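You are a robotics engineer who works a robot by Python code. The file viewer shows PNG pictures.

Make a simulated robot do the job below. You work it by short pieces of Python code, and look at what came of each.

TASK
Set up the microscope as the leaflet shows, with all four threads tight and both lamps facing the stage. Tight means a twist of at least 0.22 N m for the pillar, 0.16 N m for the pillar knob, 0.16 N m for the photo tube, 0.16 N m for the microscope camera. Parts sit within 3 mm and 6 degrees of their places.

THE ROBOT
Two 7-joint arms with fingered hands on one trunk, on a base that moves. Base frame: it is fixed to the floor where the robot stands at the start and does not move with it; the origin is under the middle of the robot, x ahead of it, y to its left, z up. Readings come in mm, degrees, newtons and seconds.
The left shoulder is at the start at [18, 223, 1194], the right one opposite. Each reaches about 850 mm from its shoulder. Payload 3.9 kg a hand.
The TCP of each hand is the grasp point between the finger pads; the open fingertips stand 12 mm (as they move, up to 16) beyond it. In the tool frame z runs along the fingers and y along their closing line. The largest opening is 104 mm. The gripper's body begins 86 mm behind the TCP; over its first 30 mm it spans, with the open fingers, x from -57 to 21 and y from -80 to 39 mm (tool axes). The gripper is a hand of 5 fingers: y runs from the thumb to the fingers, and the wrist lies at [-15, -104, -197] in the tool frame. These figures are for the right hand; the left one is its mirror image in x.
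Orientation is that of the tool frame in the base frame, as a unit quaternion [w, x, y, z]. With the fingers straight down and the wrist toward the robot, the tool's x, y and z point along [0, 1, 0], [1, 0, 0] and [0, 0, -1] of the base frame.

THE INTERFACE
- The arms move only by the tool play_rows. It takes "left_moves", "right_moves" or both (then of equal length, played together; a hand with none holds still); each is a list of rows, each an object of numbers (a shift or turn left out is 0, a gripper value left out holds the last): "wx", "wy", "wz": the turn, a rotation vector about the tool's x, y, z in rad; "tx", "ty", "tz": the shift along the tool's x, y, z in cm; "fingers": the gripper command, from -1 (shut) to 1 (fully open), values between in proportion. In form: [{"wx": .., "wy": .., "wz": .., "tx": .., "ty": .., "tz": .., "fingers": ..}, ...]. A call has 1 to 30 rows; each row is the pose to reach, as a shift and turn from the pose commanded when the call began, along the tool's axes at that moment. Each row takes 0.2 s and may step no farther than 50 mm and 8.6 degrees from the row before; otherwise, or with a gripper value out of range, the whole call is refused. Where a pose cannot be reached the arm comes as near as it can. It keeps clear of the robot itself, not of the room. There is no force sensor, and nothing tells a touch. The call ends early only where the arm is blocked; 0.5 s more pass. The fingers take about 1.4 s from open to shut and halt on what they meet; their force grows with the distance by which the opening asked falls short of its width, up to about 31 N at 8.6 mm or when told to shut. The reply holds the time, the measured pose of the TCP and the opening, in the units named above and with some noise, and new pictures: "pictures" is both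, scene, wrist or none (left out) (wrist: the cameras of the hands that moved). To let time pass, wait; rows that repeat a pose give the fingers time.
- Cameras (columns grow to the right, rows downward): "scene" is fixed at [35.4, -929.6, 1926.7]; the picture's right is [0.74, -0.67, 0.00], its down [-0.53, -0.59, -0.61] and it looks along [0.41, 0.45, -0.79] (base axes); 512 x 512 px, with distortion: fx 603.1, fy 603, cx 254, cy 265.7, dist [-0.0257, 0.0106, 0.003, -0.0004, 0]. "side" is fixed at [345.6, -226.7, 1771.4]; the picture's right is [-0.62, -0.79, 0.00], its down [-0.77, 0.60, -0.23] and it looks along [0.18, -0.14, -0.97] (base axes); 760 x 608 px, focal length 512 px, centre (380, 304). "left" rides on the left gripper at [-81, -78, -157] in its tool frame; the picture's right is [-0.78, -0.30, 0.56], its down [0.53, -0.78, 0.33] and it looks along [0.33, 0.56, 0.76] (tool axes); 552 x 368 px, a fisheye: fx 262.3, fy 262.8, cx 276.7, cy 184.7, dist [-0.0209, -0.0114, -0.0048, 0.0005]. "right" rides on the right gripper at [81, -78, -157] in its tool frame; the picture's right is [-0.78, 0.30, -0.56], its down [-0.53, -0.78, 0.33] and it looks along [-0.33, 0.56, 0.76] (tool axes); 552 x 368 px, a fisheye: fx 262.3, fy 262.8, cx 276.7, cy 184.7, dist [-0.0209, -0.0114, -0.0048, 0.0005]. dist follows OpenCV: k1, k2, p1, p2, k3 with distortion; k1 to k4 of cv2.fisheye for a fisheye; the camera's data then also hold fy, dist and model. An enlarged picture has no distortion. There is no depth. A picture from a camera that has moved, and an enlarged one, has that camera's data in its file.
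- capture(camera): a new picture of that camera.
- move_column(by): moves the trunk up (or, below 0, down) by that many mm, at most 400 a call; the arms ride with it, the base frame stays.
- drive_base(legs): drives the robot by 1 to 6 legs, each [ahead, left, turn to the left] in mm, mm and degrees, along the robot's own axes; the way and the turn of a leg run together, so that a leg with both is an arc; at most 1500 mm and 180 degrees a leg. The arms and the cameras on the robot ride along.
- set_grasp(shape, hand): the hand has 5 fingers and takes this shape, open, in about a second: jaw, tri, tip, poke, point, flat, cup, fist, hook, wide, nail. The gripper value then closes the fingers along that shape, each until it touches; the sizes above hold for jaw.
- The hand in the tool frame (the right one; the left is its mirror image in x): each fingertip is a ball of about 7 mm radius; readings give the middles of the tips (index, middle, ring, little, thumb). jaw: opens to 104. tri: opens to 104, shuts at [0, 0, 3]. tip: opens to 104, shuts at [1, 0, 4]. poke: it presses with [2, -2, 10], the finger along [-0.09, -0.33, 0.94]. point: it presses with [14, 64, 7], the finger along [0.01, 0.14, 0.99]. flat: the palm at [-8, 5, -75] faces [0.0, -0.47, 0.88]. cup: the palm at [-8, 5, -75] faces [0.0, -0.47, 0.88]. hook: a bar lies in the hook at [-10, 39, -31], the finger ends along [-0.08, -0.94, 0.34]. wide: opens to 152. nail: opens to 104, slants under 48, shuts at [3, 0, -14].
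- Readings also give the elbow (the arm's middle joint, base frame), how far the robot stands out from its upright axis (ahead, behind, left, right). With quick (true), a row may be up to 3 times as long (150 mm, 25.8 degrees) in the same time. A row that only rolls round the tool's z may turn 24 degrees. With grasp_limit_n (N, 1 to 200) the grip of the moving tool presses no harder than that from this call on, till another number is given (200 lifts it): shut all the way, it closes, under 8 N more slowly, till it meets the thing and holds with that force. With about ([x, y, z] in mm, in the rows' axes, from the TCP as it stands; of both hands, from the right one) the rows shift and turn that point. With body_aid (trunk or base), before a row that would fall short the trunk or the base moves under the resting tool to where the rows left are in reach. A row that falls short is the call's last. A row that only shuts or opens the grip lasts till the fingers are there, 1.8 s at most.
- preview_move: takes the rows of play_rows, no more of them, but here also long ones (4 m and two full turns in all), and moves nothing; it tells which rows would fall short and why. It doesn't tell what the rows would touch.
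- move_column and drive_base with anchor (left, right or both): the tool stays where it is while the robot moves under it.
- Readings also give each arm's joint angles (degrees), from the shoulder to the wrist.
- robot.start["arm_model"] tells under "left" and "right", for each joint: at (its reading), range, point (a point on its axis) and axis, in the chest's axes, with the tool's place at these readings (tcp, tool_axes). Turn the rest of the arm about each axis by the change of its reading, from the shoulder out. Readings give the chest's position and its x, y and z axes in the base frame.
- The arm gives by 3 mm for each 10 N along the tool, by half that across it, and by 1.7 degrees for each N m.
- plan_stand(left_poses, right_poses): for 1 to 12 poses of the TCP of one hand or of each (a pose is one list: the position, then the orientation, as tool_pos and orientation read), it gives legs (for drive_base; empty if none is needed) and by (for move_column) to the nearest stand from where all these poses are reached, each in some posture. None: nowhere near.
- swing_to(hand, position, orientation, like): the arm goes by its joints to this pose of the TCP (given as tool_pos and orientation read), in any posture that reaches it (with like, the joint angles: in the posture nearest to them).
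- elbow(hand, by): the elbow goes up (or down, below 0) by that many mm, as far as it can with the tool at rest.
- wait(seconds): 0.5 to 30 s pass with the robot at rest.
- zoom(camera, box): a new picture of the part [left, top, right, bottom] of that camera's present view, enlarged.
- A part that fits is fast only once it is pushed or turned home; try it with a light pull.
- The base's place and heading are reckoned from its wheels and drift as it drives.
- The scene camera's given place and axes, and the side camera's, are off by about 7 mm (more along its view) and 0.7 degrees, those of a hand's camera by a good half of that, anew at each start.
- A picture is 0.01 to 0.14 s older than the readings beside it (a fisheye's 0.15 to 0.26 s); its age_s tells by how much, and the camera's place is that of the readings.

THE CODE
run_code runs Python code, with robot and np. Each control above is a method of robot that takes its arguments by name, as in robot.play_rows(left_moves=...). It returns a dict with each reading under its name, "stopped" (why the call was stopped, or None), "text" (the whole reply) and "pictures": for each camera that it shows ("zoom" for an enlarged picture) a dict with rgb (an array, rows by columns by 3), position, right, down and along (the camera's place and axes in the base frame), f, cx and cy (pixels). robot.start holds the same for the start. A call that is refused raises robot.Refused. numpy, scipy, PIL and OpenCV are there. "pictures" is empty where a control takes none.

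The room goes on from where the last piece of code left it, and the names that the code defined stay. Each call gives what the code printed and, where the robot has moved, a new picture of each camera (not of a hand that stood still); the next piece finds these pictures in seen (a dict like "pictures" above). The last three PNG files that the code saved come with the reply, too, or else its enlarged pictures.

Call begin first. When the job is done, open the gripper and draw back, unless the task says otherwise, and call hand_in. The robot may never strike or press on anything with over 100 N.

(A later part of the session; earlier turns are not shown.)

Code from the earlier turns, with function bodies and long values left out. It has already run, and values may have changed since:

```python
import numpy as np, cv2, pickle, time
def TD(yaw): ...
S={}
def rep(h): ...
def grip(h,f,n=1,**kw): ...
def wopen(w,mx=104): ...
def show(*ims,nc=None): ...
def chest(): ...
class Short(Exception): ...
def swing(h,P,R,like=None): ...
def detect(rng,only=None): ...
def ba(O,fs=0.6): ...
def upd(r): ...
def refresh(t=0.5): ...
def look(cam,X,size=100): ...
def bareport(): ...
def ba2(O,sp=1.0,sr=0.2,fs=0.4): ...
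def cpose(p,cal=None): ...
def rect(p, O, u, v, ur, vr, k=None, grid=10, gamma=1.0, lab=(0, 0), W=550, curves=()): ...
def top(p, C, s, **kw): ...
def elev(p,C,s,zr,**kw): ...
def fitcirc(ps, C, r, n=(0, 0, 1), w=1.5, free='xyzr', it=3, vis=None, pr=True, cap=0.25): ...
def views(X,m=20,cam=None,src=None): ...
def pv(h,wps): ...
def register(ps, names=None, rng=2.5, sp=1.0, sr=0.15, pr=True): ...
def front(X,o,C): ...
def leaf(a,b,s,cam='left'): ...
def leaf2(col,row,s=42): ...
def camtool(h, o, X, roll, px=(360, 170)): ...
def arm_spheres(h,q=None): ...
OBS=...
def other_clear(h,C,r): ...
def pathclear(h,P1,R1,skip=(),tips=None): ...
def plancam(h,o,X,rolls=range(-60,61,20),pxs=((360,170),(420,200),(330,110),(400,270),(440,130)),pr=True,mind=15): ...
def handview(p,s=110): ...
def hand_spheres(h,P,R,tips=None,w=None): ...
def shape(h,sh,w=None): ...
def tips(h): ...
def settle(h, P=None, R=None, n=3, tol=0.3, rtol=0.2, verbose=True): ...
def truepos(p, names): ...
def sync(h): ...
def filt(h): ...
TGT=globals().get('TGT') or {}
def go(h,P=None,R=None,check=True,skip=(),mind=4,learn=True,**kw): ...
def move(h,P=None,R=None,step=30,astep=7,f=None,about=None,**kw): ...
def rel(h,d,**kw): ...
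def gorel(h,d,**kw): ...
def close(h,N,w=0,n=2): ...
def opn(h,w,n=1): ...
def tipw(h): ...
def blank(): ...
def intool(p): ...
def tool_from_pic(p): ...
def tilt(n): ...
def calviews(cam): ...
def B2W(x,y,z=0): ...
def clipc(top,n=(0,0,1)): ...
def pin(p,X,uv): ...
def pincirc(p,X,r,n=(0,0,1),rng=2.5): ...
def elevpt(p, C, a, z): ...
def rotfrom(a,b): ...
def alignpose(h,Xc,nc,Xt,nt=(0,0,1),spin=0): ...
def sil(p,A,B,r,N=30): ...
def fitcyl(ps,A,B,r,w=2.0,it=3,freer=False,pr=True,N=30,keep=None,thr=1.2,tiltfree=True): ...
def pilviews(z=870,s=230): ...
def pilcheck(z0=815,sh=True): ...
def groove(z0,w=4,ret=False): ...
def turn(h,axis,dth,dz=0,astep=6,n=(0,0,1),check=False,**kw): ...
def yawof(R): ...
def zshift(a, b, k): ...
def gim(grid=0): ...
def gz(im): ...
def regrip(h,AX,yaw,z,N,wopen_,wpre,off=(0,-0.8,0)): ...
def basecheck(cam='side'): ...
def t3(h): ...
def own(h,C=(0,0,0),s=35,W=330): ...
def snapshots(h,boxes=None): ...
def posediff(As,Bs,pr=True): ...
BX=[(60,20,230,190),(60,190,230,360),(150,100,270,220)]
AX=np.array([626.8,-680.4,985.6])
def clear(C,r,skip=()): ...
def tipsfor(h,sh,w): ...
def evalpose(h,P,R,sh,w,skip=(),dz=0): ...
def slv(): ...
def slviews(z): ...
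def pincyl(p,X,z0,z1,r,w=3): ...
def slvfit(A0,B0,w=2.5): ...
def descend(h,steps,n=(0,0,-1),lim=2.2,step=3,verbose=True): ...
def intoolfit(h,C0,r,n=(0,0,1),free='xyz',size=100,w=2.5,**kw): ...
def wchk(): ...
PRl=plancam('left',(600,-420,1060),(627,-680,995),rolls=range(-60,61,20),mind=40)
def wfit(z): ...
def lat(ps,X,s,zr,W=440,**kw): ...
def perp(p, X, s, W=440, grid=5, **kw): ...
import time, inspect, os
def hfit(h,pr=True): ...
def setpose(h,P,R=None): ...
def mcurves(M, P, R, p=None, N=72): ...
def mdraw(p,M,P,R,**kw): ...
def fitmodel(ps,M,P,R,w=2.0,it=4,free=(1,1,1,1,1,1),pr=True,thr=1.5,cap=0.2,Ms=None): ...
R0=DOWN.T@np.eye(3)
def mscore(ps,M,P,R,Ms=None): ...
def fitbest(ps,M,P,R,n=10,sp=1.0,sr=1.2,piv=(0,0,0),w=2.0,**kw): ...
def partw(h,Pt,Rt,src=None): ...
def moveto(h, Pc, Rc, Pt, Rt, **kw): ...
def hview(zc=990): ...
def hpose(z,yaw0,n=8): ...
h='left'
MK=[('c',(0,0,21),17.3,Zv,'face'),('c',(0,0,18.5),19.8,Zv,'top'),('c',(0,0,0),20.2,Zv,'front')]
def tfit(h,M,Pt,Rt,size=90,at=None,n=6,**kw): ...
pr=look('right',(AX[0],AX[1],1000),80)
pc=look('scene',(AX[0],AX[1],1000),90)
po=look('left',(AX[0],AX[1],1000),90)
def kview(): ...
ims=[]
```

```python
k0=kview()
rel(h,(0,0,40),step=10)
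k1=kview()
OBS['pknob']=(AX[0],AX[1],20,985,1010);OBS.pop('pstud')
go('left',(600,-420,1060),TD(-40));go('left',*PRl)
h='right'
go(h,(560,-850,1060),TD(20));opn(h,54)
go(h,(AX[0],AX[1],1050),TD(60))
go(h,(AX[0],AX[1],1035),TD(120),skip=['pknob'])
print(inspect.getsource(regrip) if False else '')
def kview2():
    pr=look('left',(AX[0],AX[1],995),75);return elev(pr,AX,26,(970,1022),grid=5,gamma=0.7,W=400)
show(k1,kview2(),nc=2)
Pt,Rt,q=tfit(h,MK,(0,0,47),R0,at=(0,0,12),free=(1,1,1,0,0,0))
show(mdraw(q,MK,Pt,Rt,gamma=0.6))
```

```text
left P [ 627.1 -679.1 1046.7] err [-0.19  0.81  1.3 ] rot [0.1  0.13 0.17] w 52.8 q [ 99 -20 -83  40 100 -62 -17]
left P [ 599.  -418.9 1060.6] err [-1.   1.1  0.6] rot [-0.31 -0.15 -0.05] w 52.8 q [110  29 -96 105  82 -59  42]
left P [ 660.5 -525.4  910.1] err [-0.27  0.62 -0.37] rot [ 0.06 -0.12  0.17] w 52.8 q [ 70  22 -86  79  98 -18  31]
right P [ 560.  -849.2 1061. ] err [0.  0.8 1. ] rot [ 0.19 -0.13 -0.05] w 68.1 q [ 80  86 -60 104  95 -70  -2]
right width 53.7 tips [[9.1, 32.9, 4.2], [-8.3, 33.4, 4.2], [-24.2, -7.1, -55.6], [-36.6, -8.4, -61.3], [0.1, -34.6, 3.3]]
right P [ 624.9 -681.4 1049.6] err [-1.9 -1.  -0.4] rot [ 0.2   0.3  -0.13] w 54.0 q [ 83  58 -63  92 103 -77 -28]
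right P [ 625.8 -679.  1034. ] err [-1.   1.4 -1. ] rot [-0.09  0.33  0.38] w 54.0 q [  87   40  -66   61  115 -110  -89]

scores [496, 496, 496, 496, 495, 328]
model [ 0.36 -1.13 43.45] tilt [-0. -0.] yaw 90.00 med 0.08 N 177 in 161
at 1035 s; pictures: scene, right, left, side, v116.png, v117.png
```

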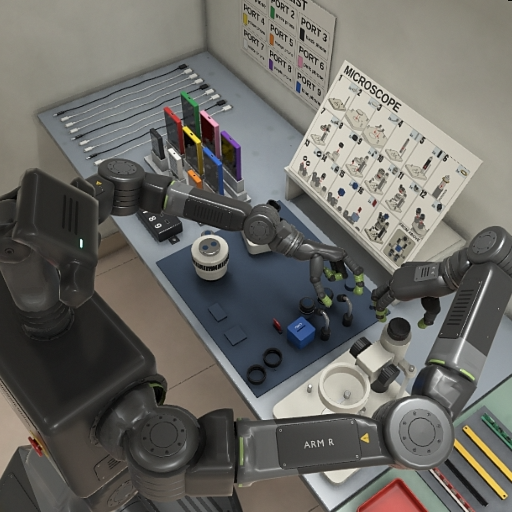

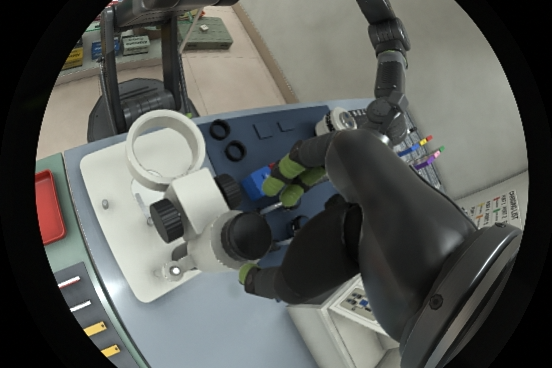

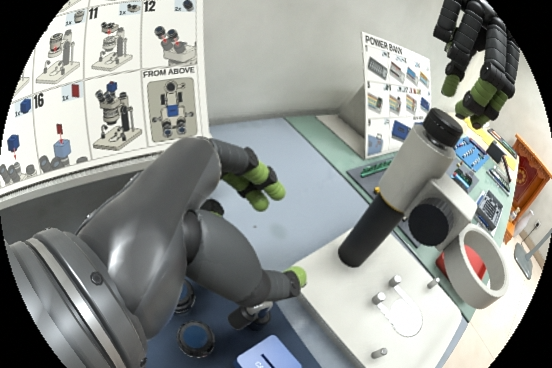

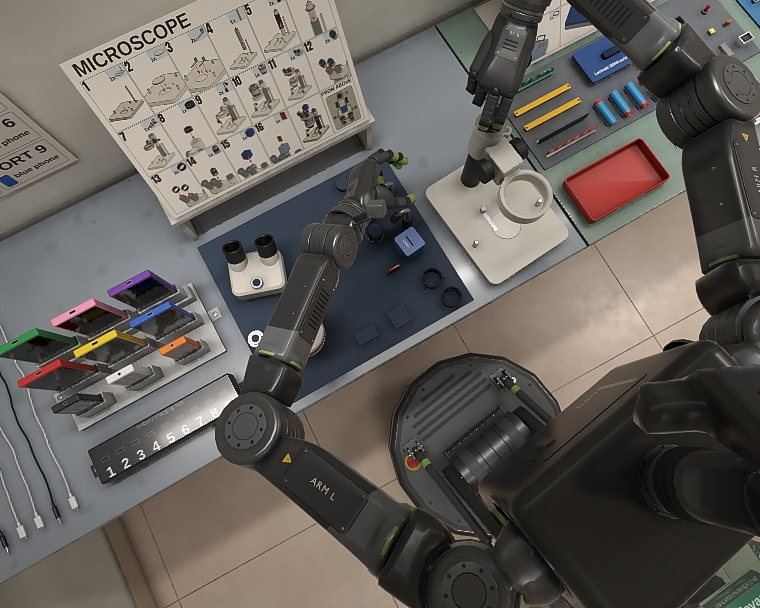

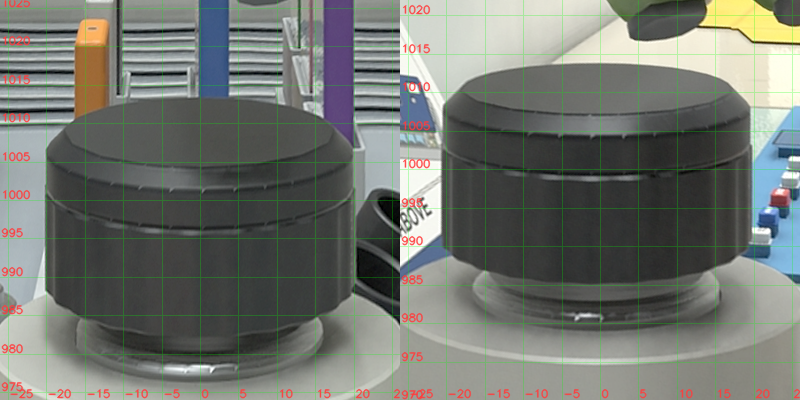

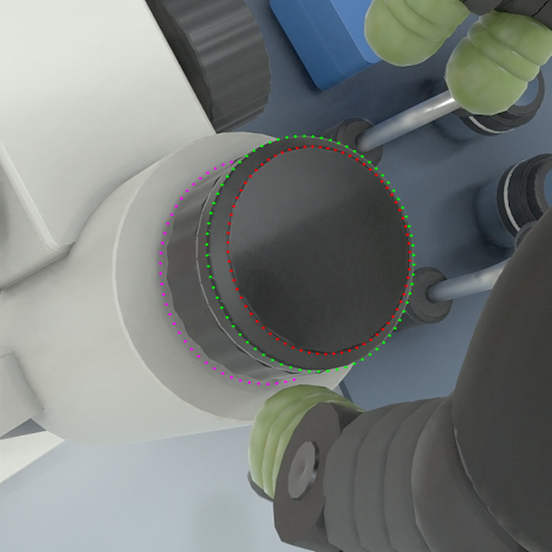

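```python
def regrip2(h,AXc,yaw,z,N,wopen_,wpre,off=(0,0,0),astep=8):
    opn(h,wopen_)
    d=yaw-yawof(TGT[h][1]);d=(d+90)%360-90 if d<-90 else d
    turn(h,AXc,d,astep=astep,verbose=False);filt(h)
    R=TD(yaw);move(h,np.array([AXc[0],AXc[1],z])+R@np.array(off,float),R,step=8,verbose=False);filt(h)
    grip(h,wopen(wpre),verbose=False);return close(h,N)
move(h,(AX[0],AX[1],1012),TD(120),step=10);filt(h)
ims=[kview2()]
z=1001.5
for i in range(2):
    regrip2(h,AX,120,z,12,54,46,off=(0,-0.5,0))
    turn(h,AX,-160,dz=-0.55,astep=8);tips(h);z-=0.55
    ims.append(kview2())
show(*ims,nc=3)
```

```text
right P [ 628.2 -681.1 1010.4] err [ 1.4 -0.7 -1.6] rot [-0.17  0.19  0.16] w 54.0 q [  85   40  -66   62  114 -108  -91]
right width 54.0 tips [[9.1, 32.9, 4.2], [-8.3, 33.4, 4.2], [-24.2, -7.1, -55.6], [-36.6, -8.4, -61.3], [0.1, -34.6, 3.3]]
right width 34.3 tips [[9.3, 23.8, 3.8], [-9.2, 24.2, 3.2], [-25.6, -5.0, -63.6], [-36.6, -5.5, -68.8], [-0.6, -23.3, 3.6]]
right P [ 627.2 -679.6 1001.7] err [0.78 0.48 0.75] rot [ 0.3  -0.11  0.16] w 33.1 q [  84   49  -74  111   50 -105   92]
right width 33.1 tips [[9.5, 23.4, 3.5], [-8.5, 22.5, 3.4], [-25.0, -5.1, -64.8], [-36.6, -5.5, -68.8], [-0.6, -23.3, 3.6]]
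right width 53.3 tips [[9.3, 33.5, 3.9], [-9.2, 33.8, 3.4], [-25.0, -6.8, -55.1], [-37.2, -8.3, -63.2], [-0.2, -35.1, 3.3]]
right width 33.6 tips [[8.6, 23.4, 4.0], [-8.8, 24.9, 3.9], [-25.2, -5.8, -64.2], [-37.1, -5.4, -69.6], [0.4, -24.3, 3.1]]
right P [ 627.2 -680.5  999.3] err [ 0.78 -0.42 -1.1 ] rot [-0.22 -0.61  0.05] w 32.0 q [  85   49  -75  111   50 -105   93]
right width 32.0 tips [[8.5, 22.9, 4.4], [-9.4, 22.2, 3.9], [-25.2, -4.0, -65.4], [-37.1, -5.4, -69.6], [-1.2, -23.5, 2.7]]
at 1063 s; pictures: scene, right, side, v118.png
```

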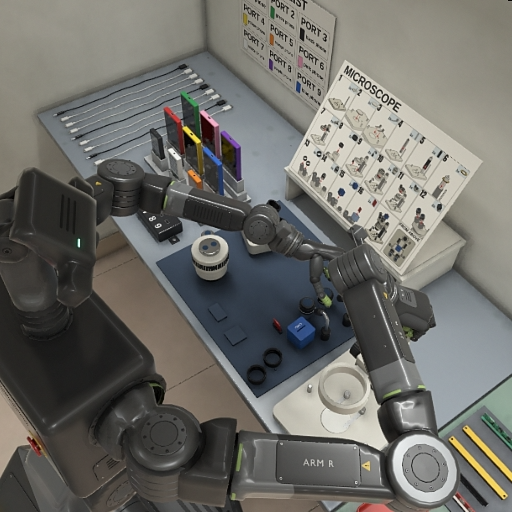

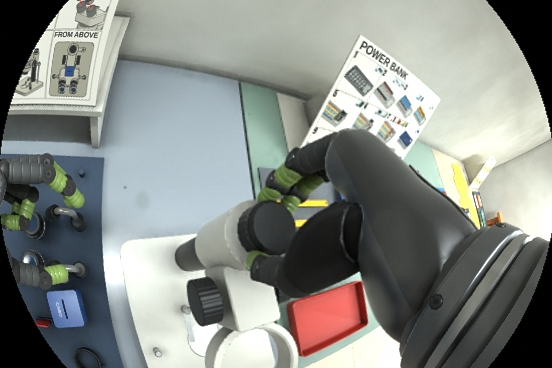

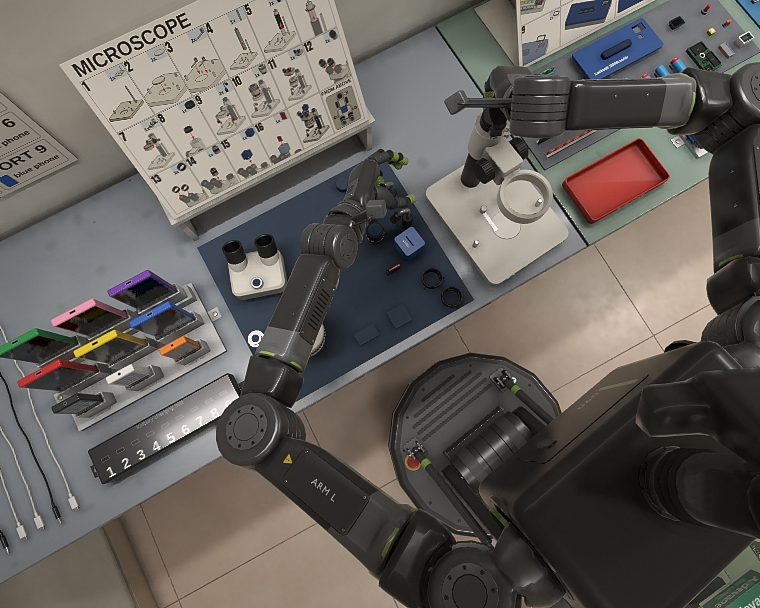

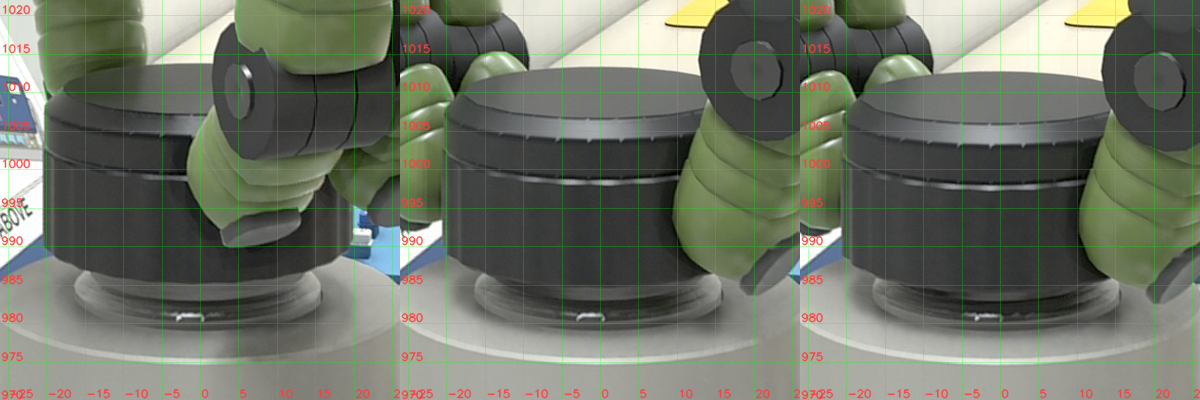

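```python
def ktop():
    pr=look('left',(AX[0],AX[1],995),75);im=elev(pr,AX,26,(970,1022),grid=0,W=800).astype(np.float32).mean(2);k=800/52
    col=cv2.GaussianBlur(im[:,340:440],(0,0),1.5).mean(1);g=-np.diff(col);i0,i1=int((1022-1016)*k),int((1022-1008)*k);i=i0+g[i0:i1].argmax()
    return 1022-(i+0.5)/k,elev(pr,AX,26,(970,1022),grid=5,gamma=0.7,W=400)
zt,im=ktop();print('top',zt);ims=[]
for i in range(4):
    regrip2(h,AX,120,z,12,54,46,off=(0,-0.5,0))
    turn(h,AX,-160,dz=-0.5,astep=8);tips(h)
    z2,im=ktop();ims.append(im);print('top %.2f sank %.2f'%(z2,zt-z2));d=zt-z2;zt=z2;z-=d
    if d<0.4:break
show(*ims,nc=4)
```

```text
top 1012.8025
right width 53.7 tips [[8.5, 34.4, 4.4], [-9.4, 35.0, 4.5], [-24.7, -8.1, -55.9], [-37.0, -7.8, -63.3], [-0.2, -34.9, 2.6]]
right width 33.3 tips [[8.7, 24.0, 3.7], [-9.4, 23.3, 4.7], [-24.7, -5.2, -64.5], [-37.5, -6.2, -69.3], [0.4, -22.9, 2.9]]
right P [ 625.4 -681.2  999.7] err [-1.02 -1.12 -0.2 ] rot [ 0.04 -0.36 -0.31] w 32.2 q [  86   49  -76  111   51 -104   93]
right width 32.2 tips [[9.1, 21.9, 3.8], [-8.8, 22.9, 3.5], [-25.8, -4.5, -65.7], [-37.5, -6.2, -69.3], [0.1, -25.1, 2.5]]
top 1012.54 sank 0.26
at 1078 s; pictures: scene, side, v119.png
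```

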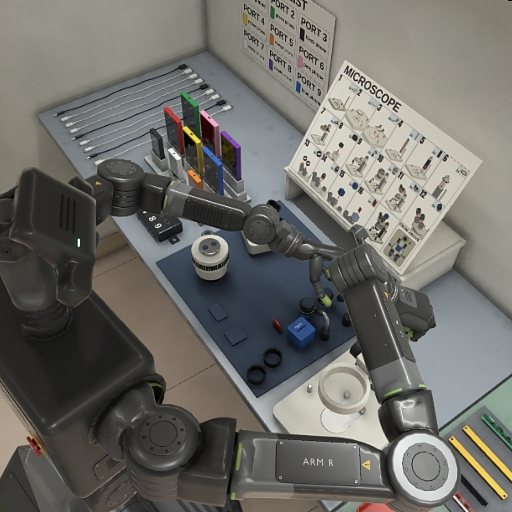

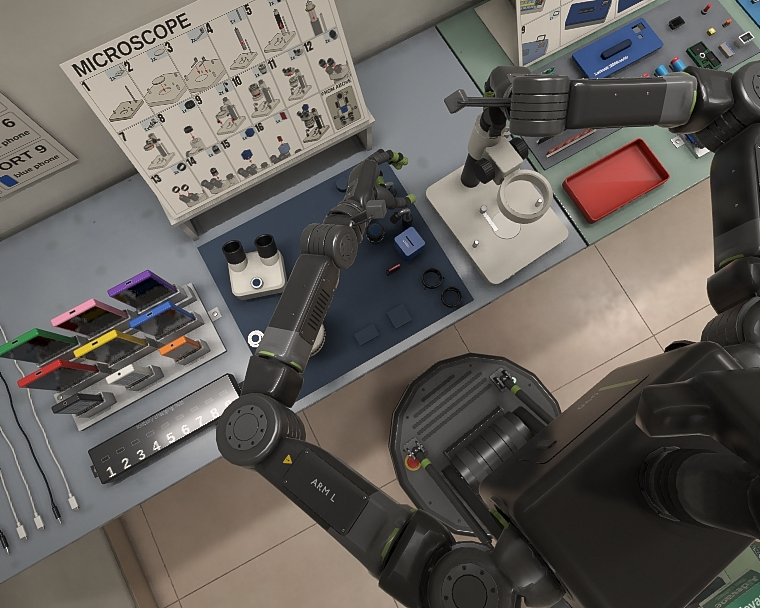

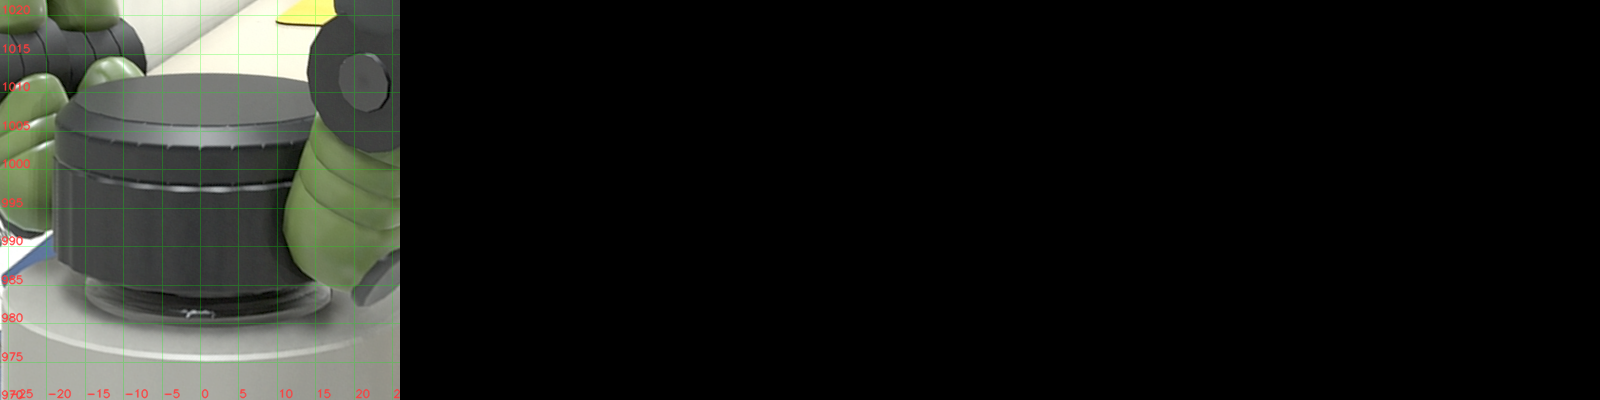

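```python
def ktop():
    pr=look('left',(AX[0],AX[1],995),75);im=elev(pr,AX,26,(970,1022),grid=0,W=800).astype(np.float32).mean(2);k=800/52
    col=cv2.GaussianBlur(im[:,340:440],(0,0),1.5).mean(1);g=-np.diff(col);i0,i1=int((1022-1016)*k),int((1022-1008)*k);i=i0+g[i0:i1].argmax()
    j0,j1=int((1022-977.5)*k),int((1022-972)*k);j=j0+g[j0:j1].argmax()
    return (j-i)/k,elev(pr,AX,26,(970,1022),grid=5,gamma=0.7,W=400)
zt,im=ktop();print('top',zt);ims=[];z=999.9
for i in range(4):
    regrip2(h,AX,120,z,12,54,46,off=(0,-0.5,0))
    turn(h,AX,-160,dz=-0.5,astep=8);t=tips(h)
    z2,im=ktop();ims.append(im);print('top %.2f sank %.2f'%(z2,zt-z2));d=zt-z2;zt=z2;z-=d
    if d<0.35 or t[4,0]<-2.2:break
show(*ims,nc=4)
```

```text
top 37.375
right width 53.9 tips [[9.1, 33.9, 3.9], [-9.2, 33.9, 3.8], [-24.9, -7.3, -54.7], [-37.9, -7.1, -62.6], [0.4, -34.7, 3.0]]
right width 33.1 tips [[9.1, 23.5, 3.5], [-8.9, 23.0, 4.1], [-25.4, -5.5, -63.5], [-36.9, -5.2, -69.3], [-0.1, -24.2, 2.8]]
right P [ 626.1 -681.1 1001.5] err [-0.32 -1.02  2.1 ] rot [ 0.05 -0.1  -0.35] w 31.2 q [  87   49  -78  111   52 -103   94]
right width 31.2 tips [[9.1, 22.6, 3.3], [-9.2, 22.5, 3.7], [-25.8, -4.8, -65.7], [-36.3, -5.9, -69.7], [0.0, -24.7, 3.1]]
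top 36.85 sank 0.52
right width 53.8 tips [[8.5, 34.0, 3.0], [-8.2, 33.7, 4.6], [-24.8, -7.5, -55.9], [-36.7, -8.3, -62.0], [0.3, -35.0, 2.7]]
right width 33.7 tips [[8.9, 24.1, 4.0], [-8.7, 23.3, 3.9], [-25.0, -6.5, -64.2], [-36.0, -6.6, -70.0], [0.1, -22.3, 2.7]]
right P [ 626.2 -680.7  998.9] err [-0.22 -0.62  0.02] rot [-0.05  0.1  -0.2 ] w 32.6 q [  88   49  -80  110   52 -103   94]
right width 32.6 tips [[9.5, 23.0, 3.7], [-9.5, 22.6, 4.2], [-25.4, -4.7, -66.8], [-37.1, -5.9, -70.8], [-1.2, -23.5, 2.6]]
top 36.34 sank 0.52
right width 53.7 tips [[9.1, 33.4, 4.5], [-9.3, 33.9, 3.6], [-23.9, -6.9, -55.7], [-35.6, -7.9, -61.5], [0.0, -35.3, 3.3]]
right width 31.8 tips [[8.3, 22.9, 4.4], [-8.7, 23.7, 4.1], [-24.7, -5.1, -65.7], [-36.4, -5.9, -69.6], [0.1, -23.8, 3.9]]
right P [ 626.4 -679.9  997.8] err [-0.02  0.18 -0.56] rot [ 0.09 -0.46 -0.31] w 31.9 q [  90   50  -82  111   53 -102   95]
right width 31.9 tips [[8.6, 21.6, 4.4], [-9.5, 23.4, 3.4], [-24.7, -5.1, -65.7], [-36.4, -5.9, -69.6], [-0.4, -23.9, 3.2]]
top 35.81 sank 0.52
right width 53.9 tips [[8.0, 34.1, 4.4], [-9.3, 33.9, 3.6], [-24.9, -6.9, -55.9], [-36.3, -8.5, -61.6], [0.0, -34.8, 3.5]]
right width 33.1 tips [[8.1, 24.0, 3.6], [-7.7, 22.5, 3.8], [-24.7, -4.8, -65.2], [-37.6, -4.8, -69.9], [0.0, -24.2, 2.2]]
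right P [ 624.1 -687.1  998.3] err [-2.32 -7.02  0.46] rot [-0.57 -0.14 -0.2 ] w 29.2 q [  92   50  -85  111   54 -101   96]
right width 29.2 tips [[7.4, 21.9, 3.3], [-8.9, 17.2, 1.5], [-25.2, -4.0, -65.5], [-37.6, -4.8, -69.9], [-8.7, -20.2, 0.8]]
top 35.81 sank 0.00
at 1138 s; pictures: scene, right, side, v120.png
```

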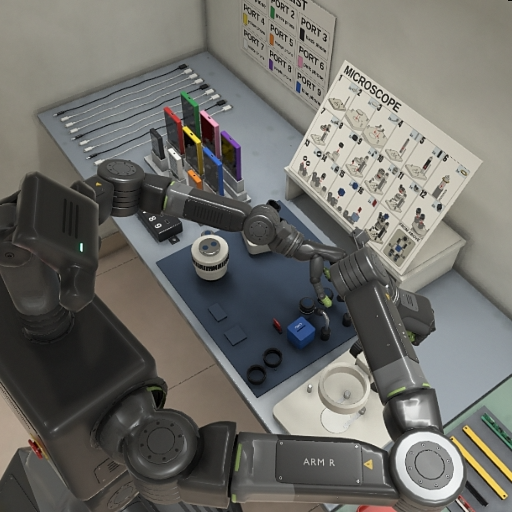

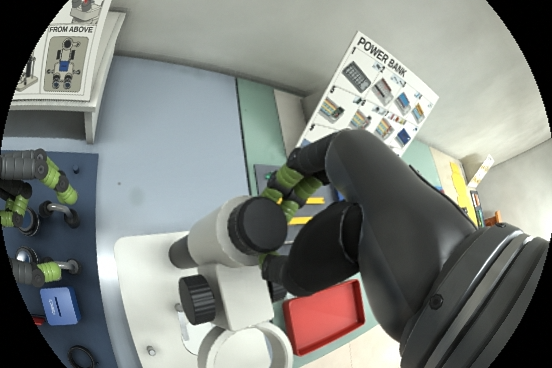

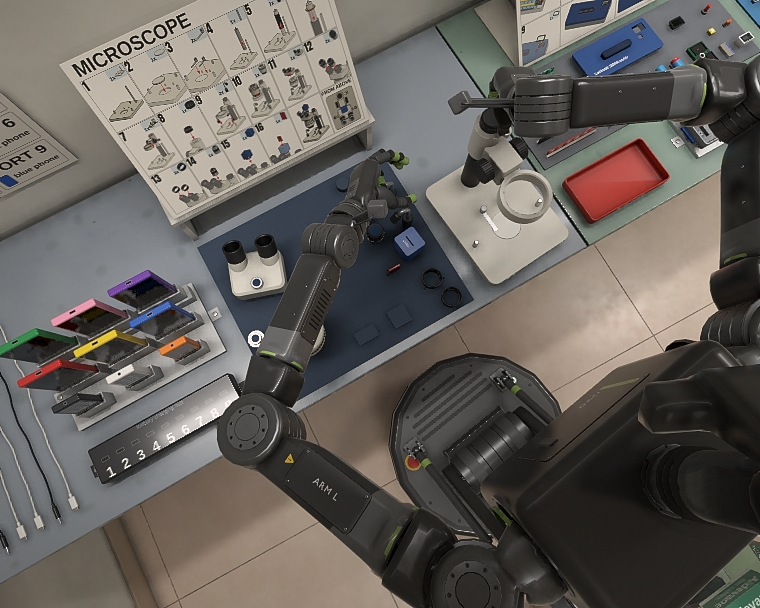

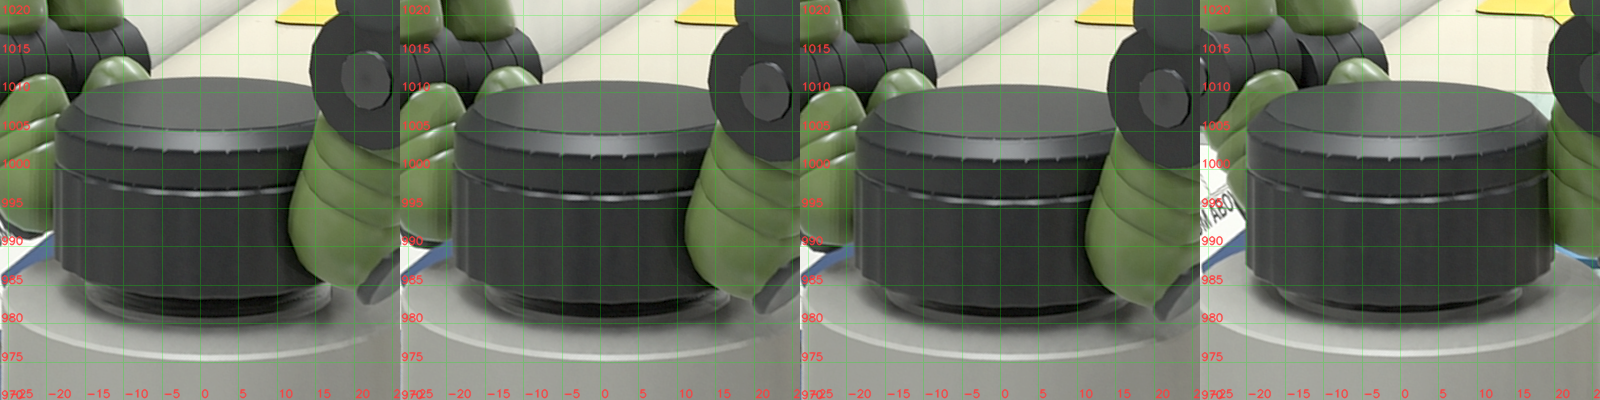

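```python
opn(h,56);rep(h)
print(S['r']['chest position'],S['r']['robot x, y, heading'])
basecheck()
print(BX)
```

```text
right width 56.1 tips [[8.1, 34.3, 4.0], [-8.5, 35.3, 3.3], [-25.0, -7.2, -55.9], [-36.8, -7.9, -62.2], [0.2, -36.0, 2.7]]
right P [ 626.6 -680.1  998. ] err [ 0.18 -0.02  0.16] rot [-0.21 -0.1   0.05] w 56.1 q [  93   50  -85  111   55 -101   96]
[107.6, -418.7, 1168.5] [121.9, -416.2, -0.2]
base shift {'lampL': [-0.1, -0.01], 'lampR': [-0.13, -0.2], 'recess': [-0.32, -0.08]}
[(60, 20, 230, 190), (60, 190, 230, 360), (150, 100, 270, 220)]
at 1140 s; pictures: scene, right, side, 1566_zoom.png
```

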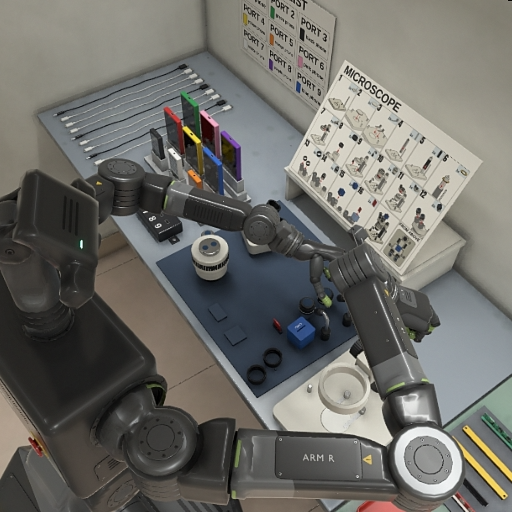

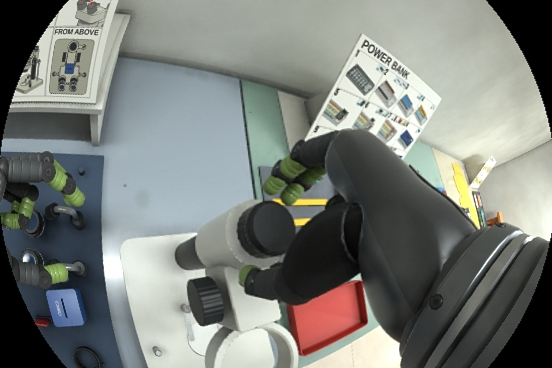

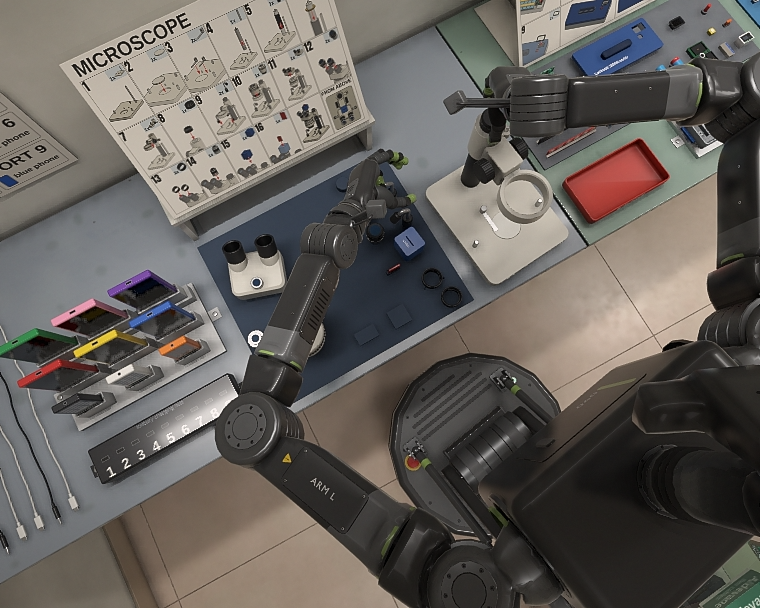

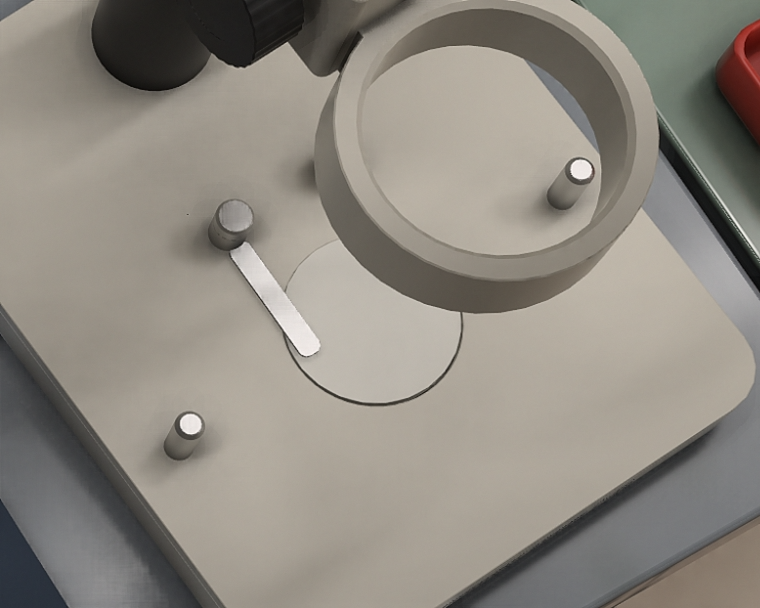

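```python
regrip2(h,AX,-5,998.5,22,54,46,off=(0,-0.5,0))
ims=[ktop()[1]]
for i in range(3):
    turn(h,AX,-8,astep=2);t=tips(h);ims.append(ktop()[1])
a=snapshots(h,BX);opn(h,56);b=snapshots(h,BX);posediff(a,b)
show(*ims,nc=4)
```

```text
right width 53.4 tips [[7.3, 33.9, 4.1], [-9.4, 33.7, 2.4], [-24.5, -7.4, -54.7], [-36.9, -7.9, -62.4], [0.2, -34.2, 3.1]]
right width 32.4 tips [[8.2, 21.8, 4.3], [-8.7, 23.5, 2.7], [-25.2, -5.8, -64.8], [-36.5, -5.9, -70.4], [-0.6, -24.0, 2.8]]
right P [ 626.4 -679.1  999.2] err [0.09 1.19 0.7 ] rot [-0.02 -0.16  0.34] w 31.1 q [ 92  58 -84 114  58 -82  70]
right width 31.1 tips [[9.1, 22.4, 3.5], [-7.9, 22.6, 3.4], [-25.0, -4.1, -65.3], [-36.5, -5.9, -70.4], [-2.5, -24.3, 2.5]]
right P [ 626.2 -678.7  999.1] err [-0.13  1.52  0.6 ] rot [-0.03 -0.16  0.96] w 30.5 q [ 92  56 -84 114  56 -87  77]
right width 30.5 tips [[10.4, 22.1, 2.8], [-8.6, 23.6, 2.5], [-25.0, -4.1, -65.3], [-36.5, -5.9, -70.4], [-4.1, -22.8, 2.0]]
right P [ 631.2 -675.   998.6] err [4.84 5.16 0.1 ] rot [ 0.06 -0.1   0.59] w 27.7 q [ 92  53 -84 113  55 -93  85]
right width 27.7 tips [[8.2, 18.0, 2.7], [-9.2, 21.9, 3.0], [-25.0, -4.1, -65.3], [-36.5, -5.9, -70.4], [16.7, -11.1, -0.9]]
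right width 57.0 tips [[8.9, 35.2, 5.1], [-9.2, 35.8, 4.4], [-25.4, -7.3, -55.1], [-35.4, -9.2, -62.1], [-0.7, -37.2, 2.6]]
moved [-4.56 -5.33  0.49] turned [-0.103, 0.307, -0.186] n 288 med px 0.11 => torque 0.11
at 1154 s; pictures: scene, right, side, v121.png
```

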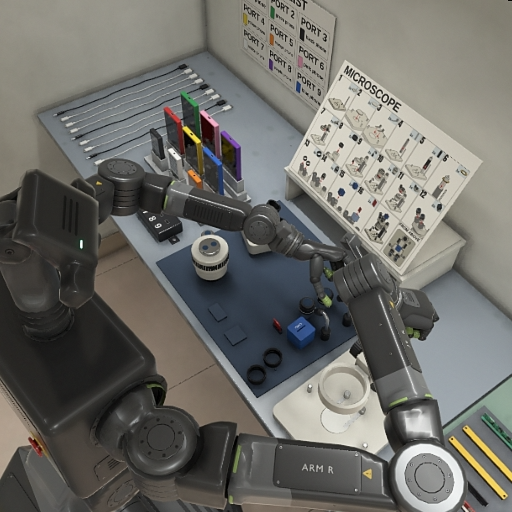

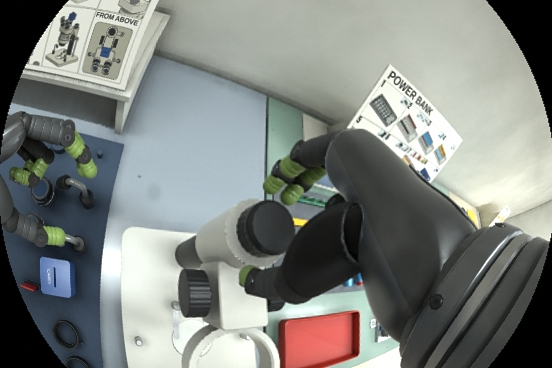

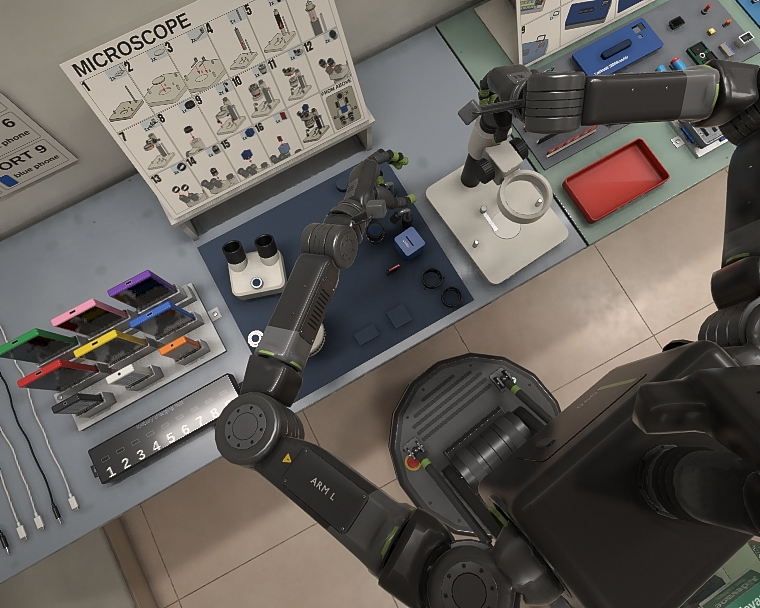

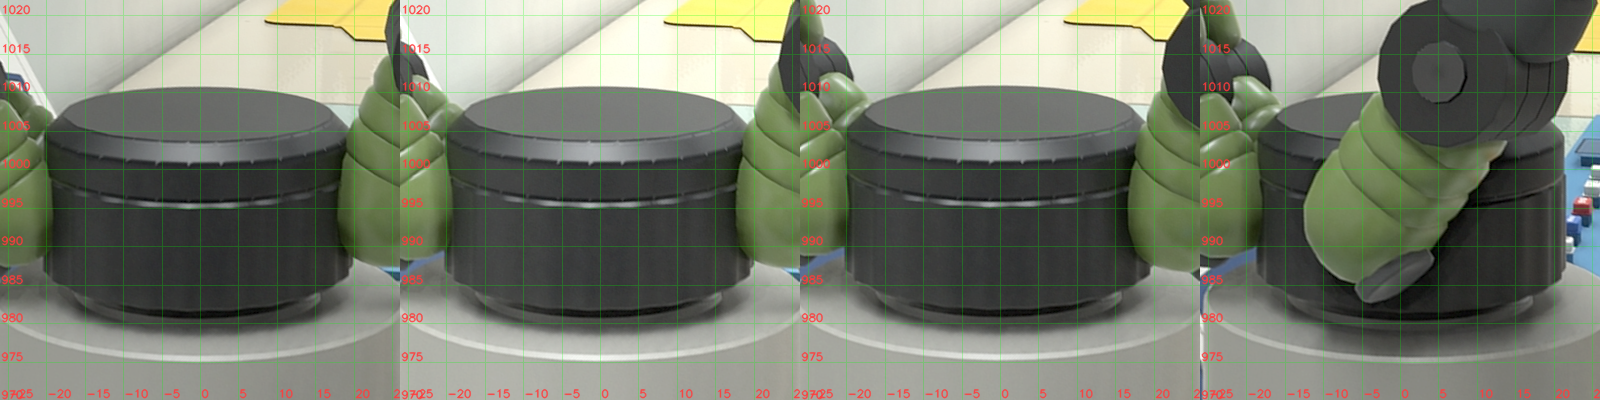

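```python
regrip2(h,AX,-5,998.5,22,56,46,off=(0,-0.5,0))
ims=[ktop()[1]]
turn(h,AX,-12,astep=2);t=tips(h);ims.append(ktop()[1])
a=snapshots(h,BX);opn(h,56);b=snapshots(h,BX);posediff(a,b)
ims.append(ktop()[1])
show(*ims,nc=3)
basecheck()
```

```text
right width 56.9 tips [[8.9, 35.2, 5.1], [-9.2, 35.8, 4.4], [-25.4, -7.3, -55.1], [-35.4, -9.2, -62.1], [-0.7, -35.9, 3.0]]
right width 29.6 tips [[8.9, 23.9, 4.3], [-9.4, 23.3, 3.9], [-24.8, -5.7, -65.2], [-36.9, -6.6, -70.1], [1.2, -22.3, 2.1]]
right P [ 625.5 -679.1  998. ] err [-0.82  1.15 -0.5 ] rot [-0.41 -0.02  0.49] w 28.2 q [ 89  57 -82 114  55 -85  73]
right width 28.2 tips [[9.6, 22.5, 4.5], [-9.4, 23.3, 3.9], [-25.0, -2.7, -64.8], [-37.4, -5.7, -70.4], [-3.9, -22.6, 2.3]]
right width 55.5 tips [[8.4, 35.6, 5.1], [-9.2, 35.2, 3.9], [-24.9, -5.8, -55.7], [-36.7, -7.9, -62.4], [0.6, -35.9, 2.3]]
moved [-0.25 -0.95  0.38] turned [-0.011, 0.107, -0.57] n 316 med px 0.08 => torque 0.34
base shift {'lampL': [-0.1, -0.01], 'lampR': [-0.13, -0.2], 'recess': [-0.32, -0.08]}
at 1163 s; pictures: scene, right, side, v122.png
```

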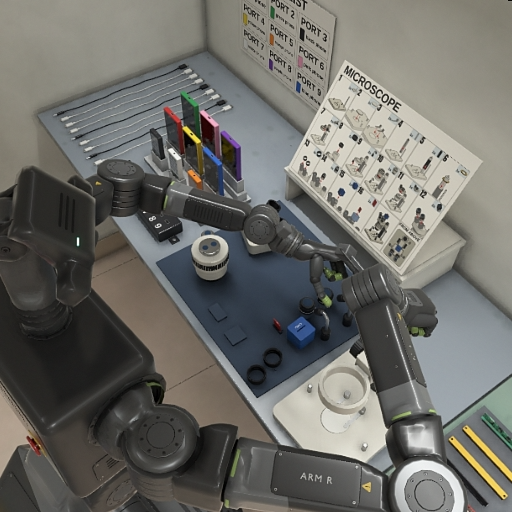

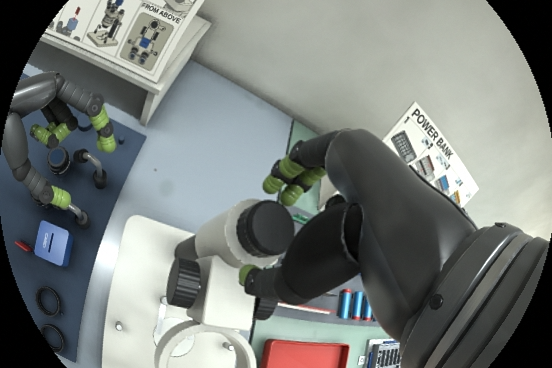

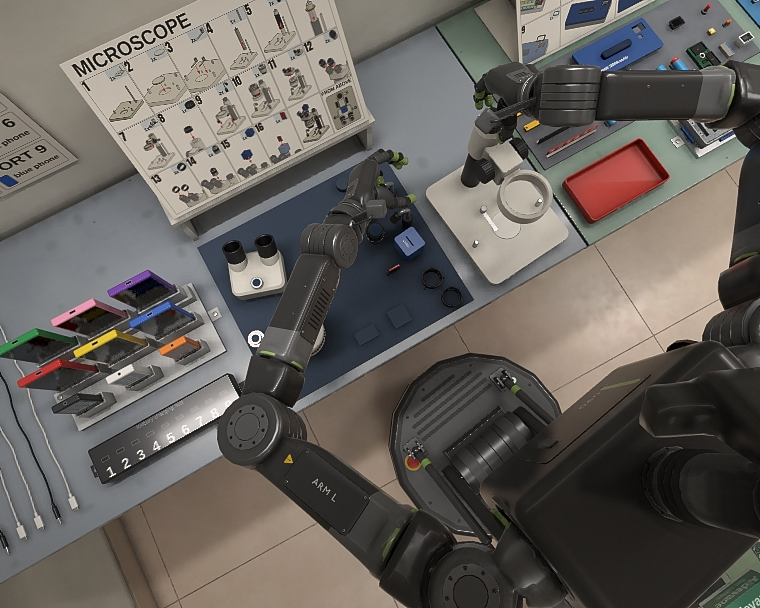

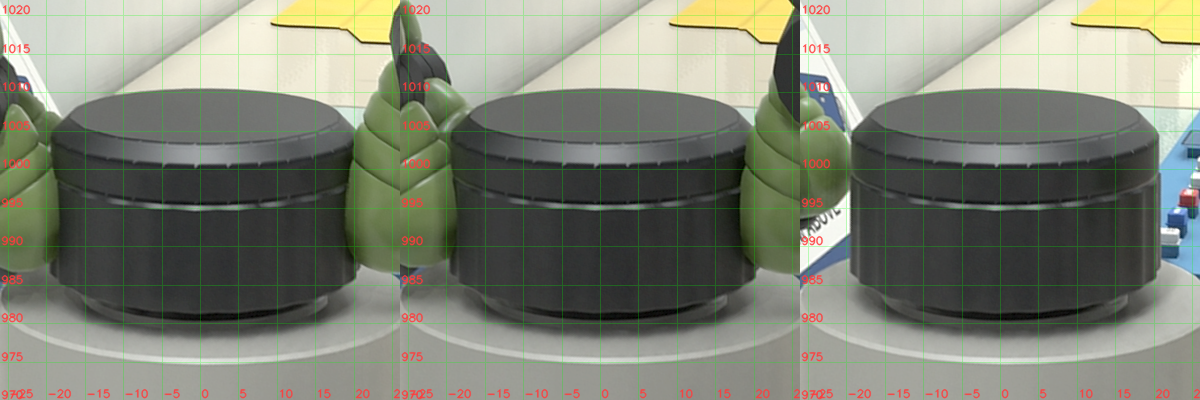

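```python
rel('right',(0,0,45),step=10)
OBS['pknob']=(AX[0],AX[1],20,985,1007)
go('right',(580,-800,1060),TD(20))
go('left',(600,-420,1000),TD(-40))
PRc=plancam('left',np.array([520,-430,900.]),np.array([670,-510,805.]))
go('left',*PRc)
L1=look('left',(640,-505,805),120);L2=look('left',(700,-510,805),120)
Ls=look('side',(670,-510,805),160);Lc=look('scene',(670,-510,805),160)
show(L1,L2);show(Ls,Lc)
```

```text
right P [ 627.  -680.7 1045.1] err [ 0.68 -0.45  1.6 ] rot [-0.2   0.28  0.07] w 55.5 q [ 94  56 -80 112  60 -89  71]
right P [ 580.1 -799.4 1061.1] err [0.1 0.6 1.1] rot [-0.03  0.16  0.04] w 55.5 q [ 91  80 -73 106  90 -68   6]
left P [ 600.1 -420.  1001.6] err [0.1 0.  1.6] rot [ 0.15 -0.06 -0.1 ] w 52.8 q [ 105   28 -102  106   74  -53   46]
cam pose [ 710.96 -449.21  921.45] z [ 0.88  0.1  -0.46] y [ 0.28 -0.9   0.34] [  85.   18. -116.   96.  -19.  -54.   60.] clear 75.9 (440, 130) 60
left P [ 711.2 -449.2  920.5] err [ 0.24  0.01 -0.95] rot [ 0.24 -0.08  0.14] w 52.9 q [  85   19 -115   97  -19  -54   59]
at 1173 s; pictures: scene, right, left, side, v123.png, v124.png
```

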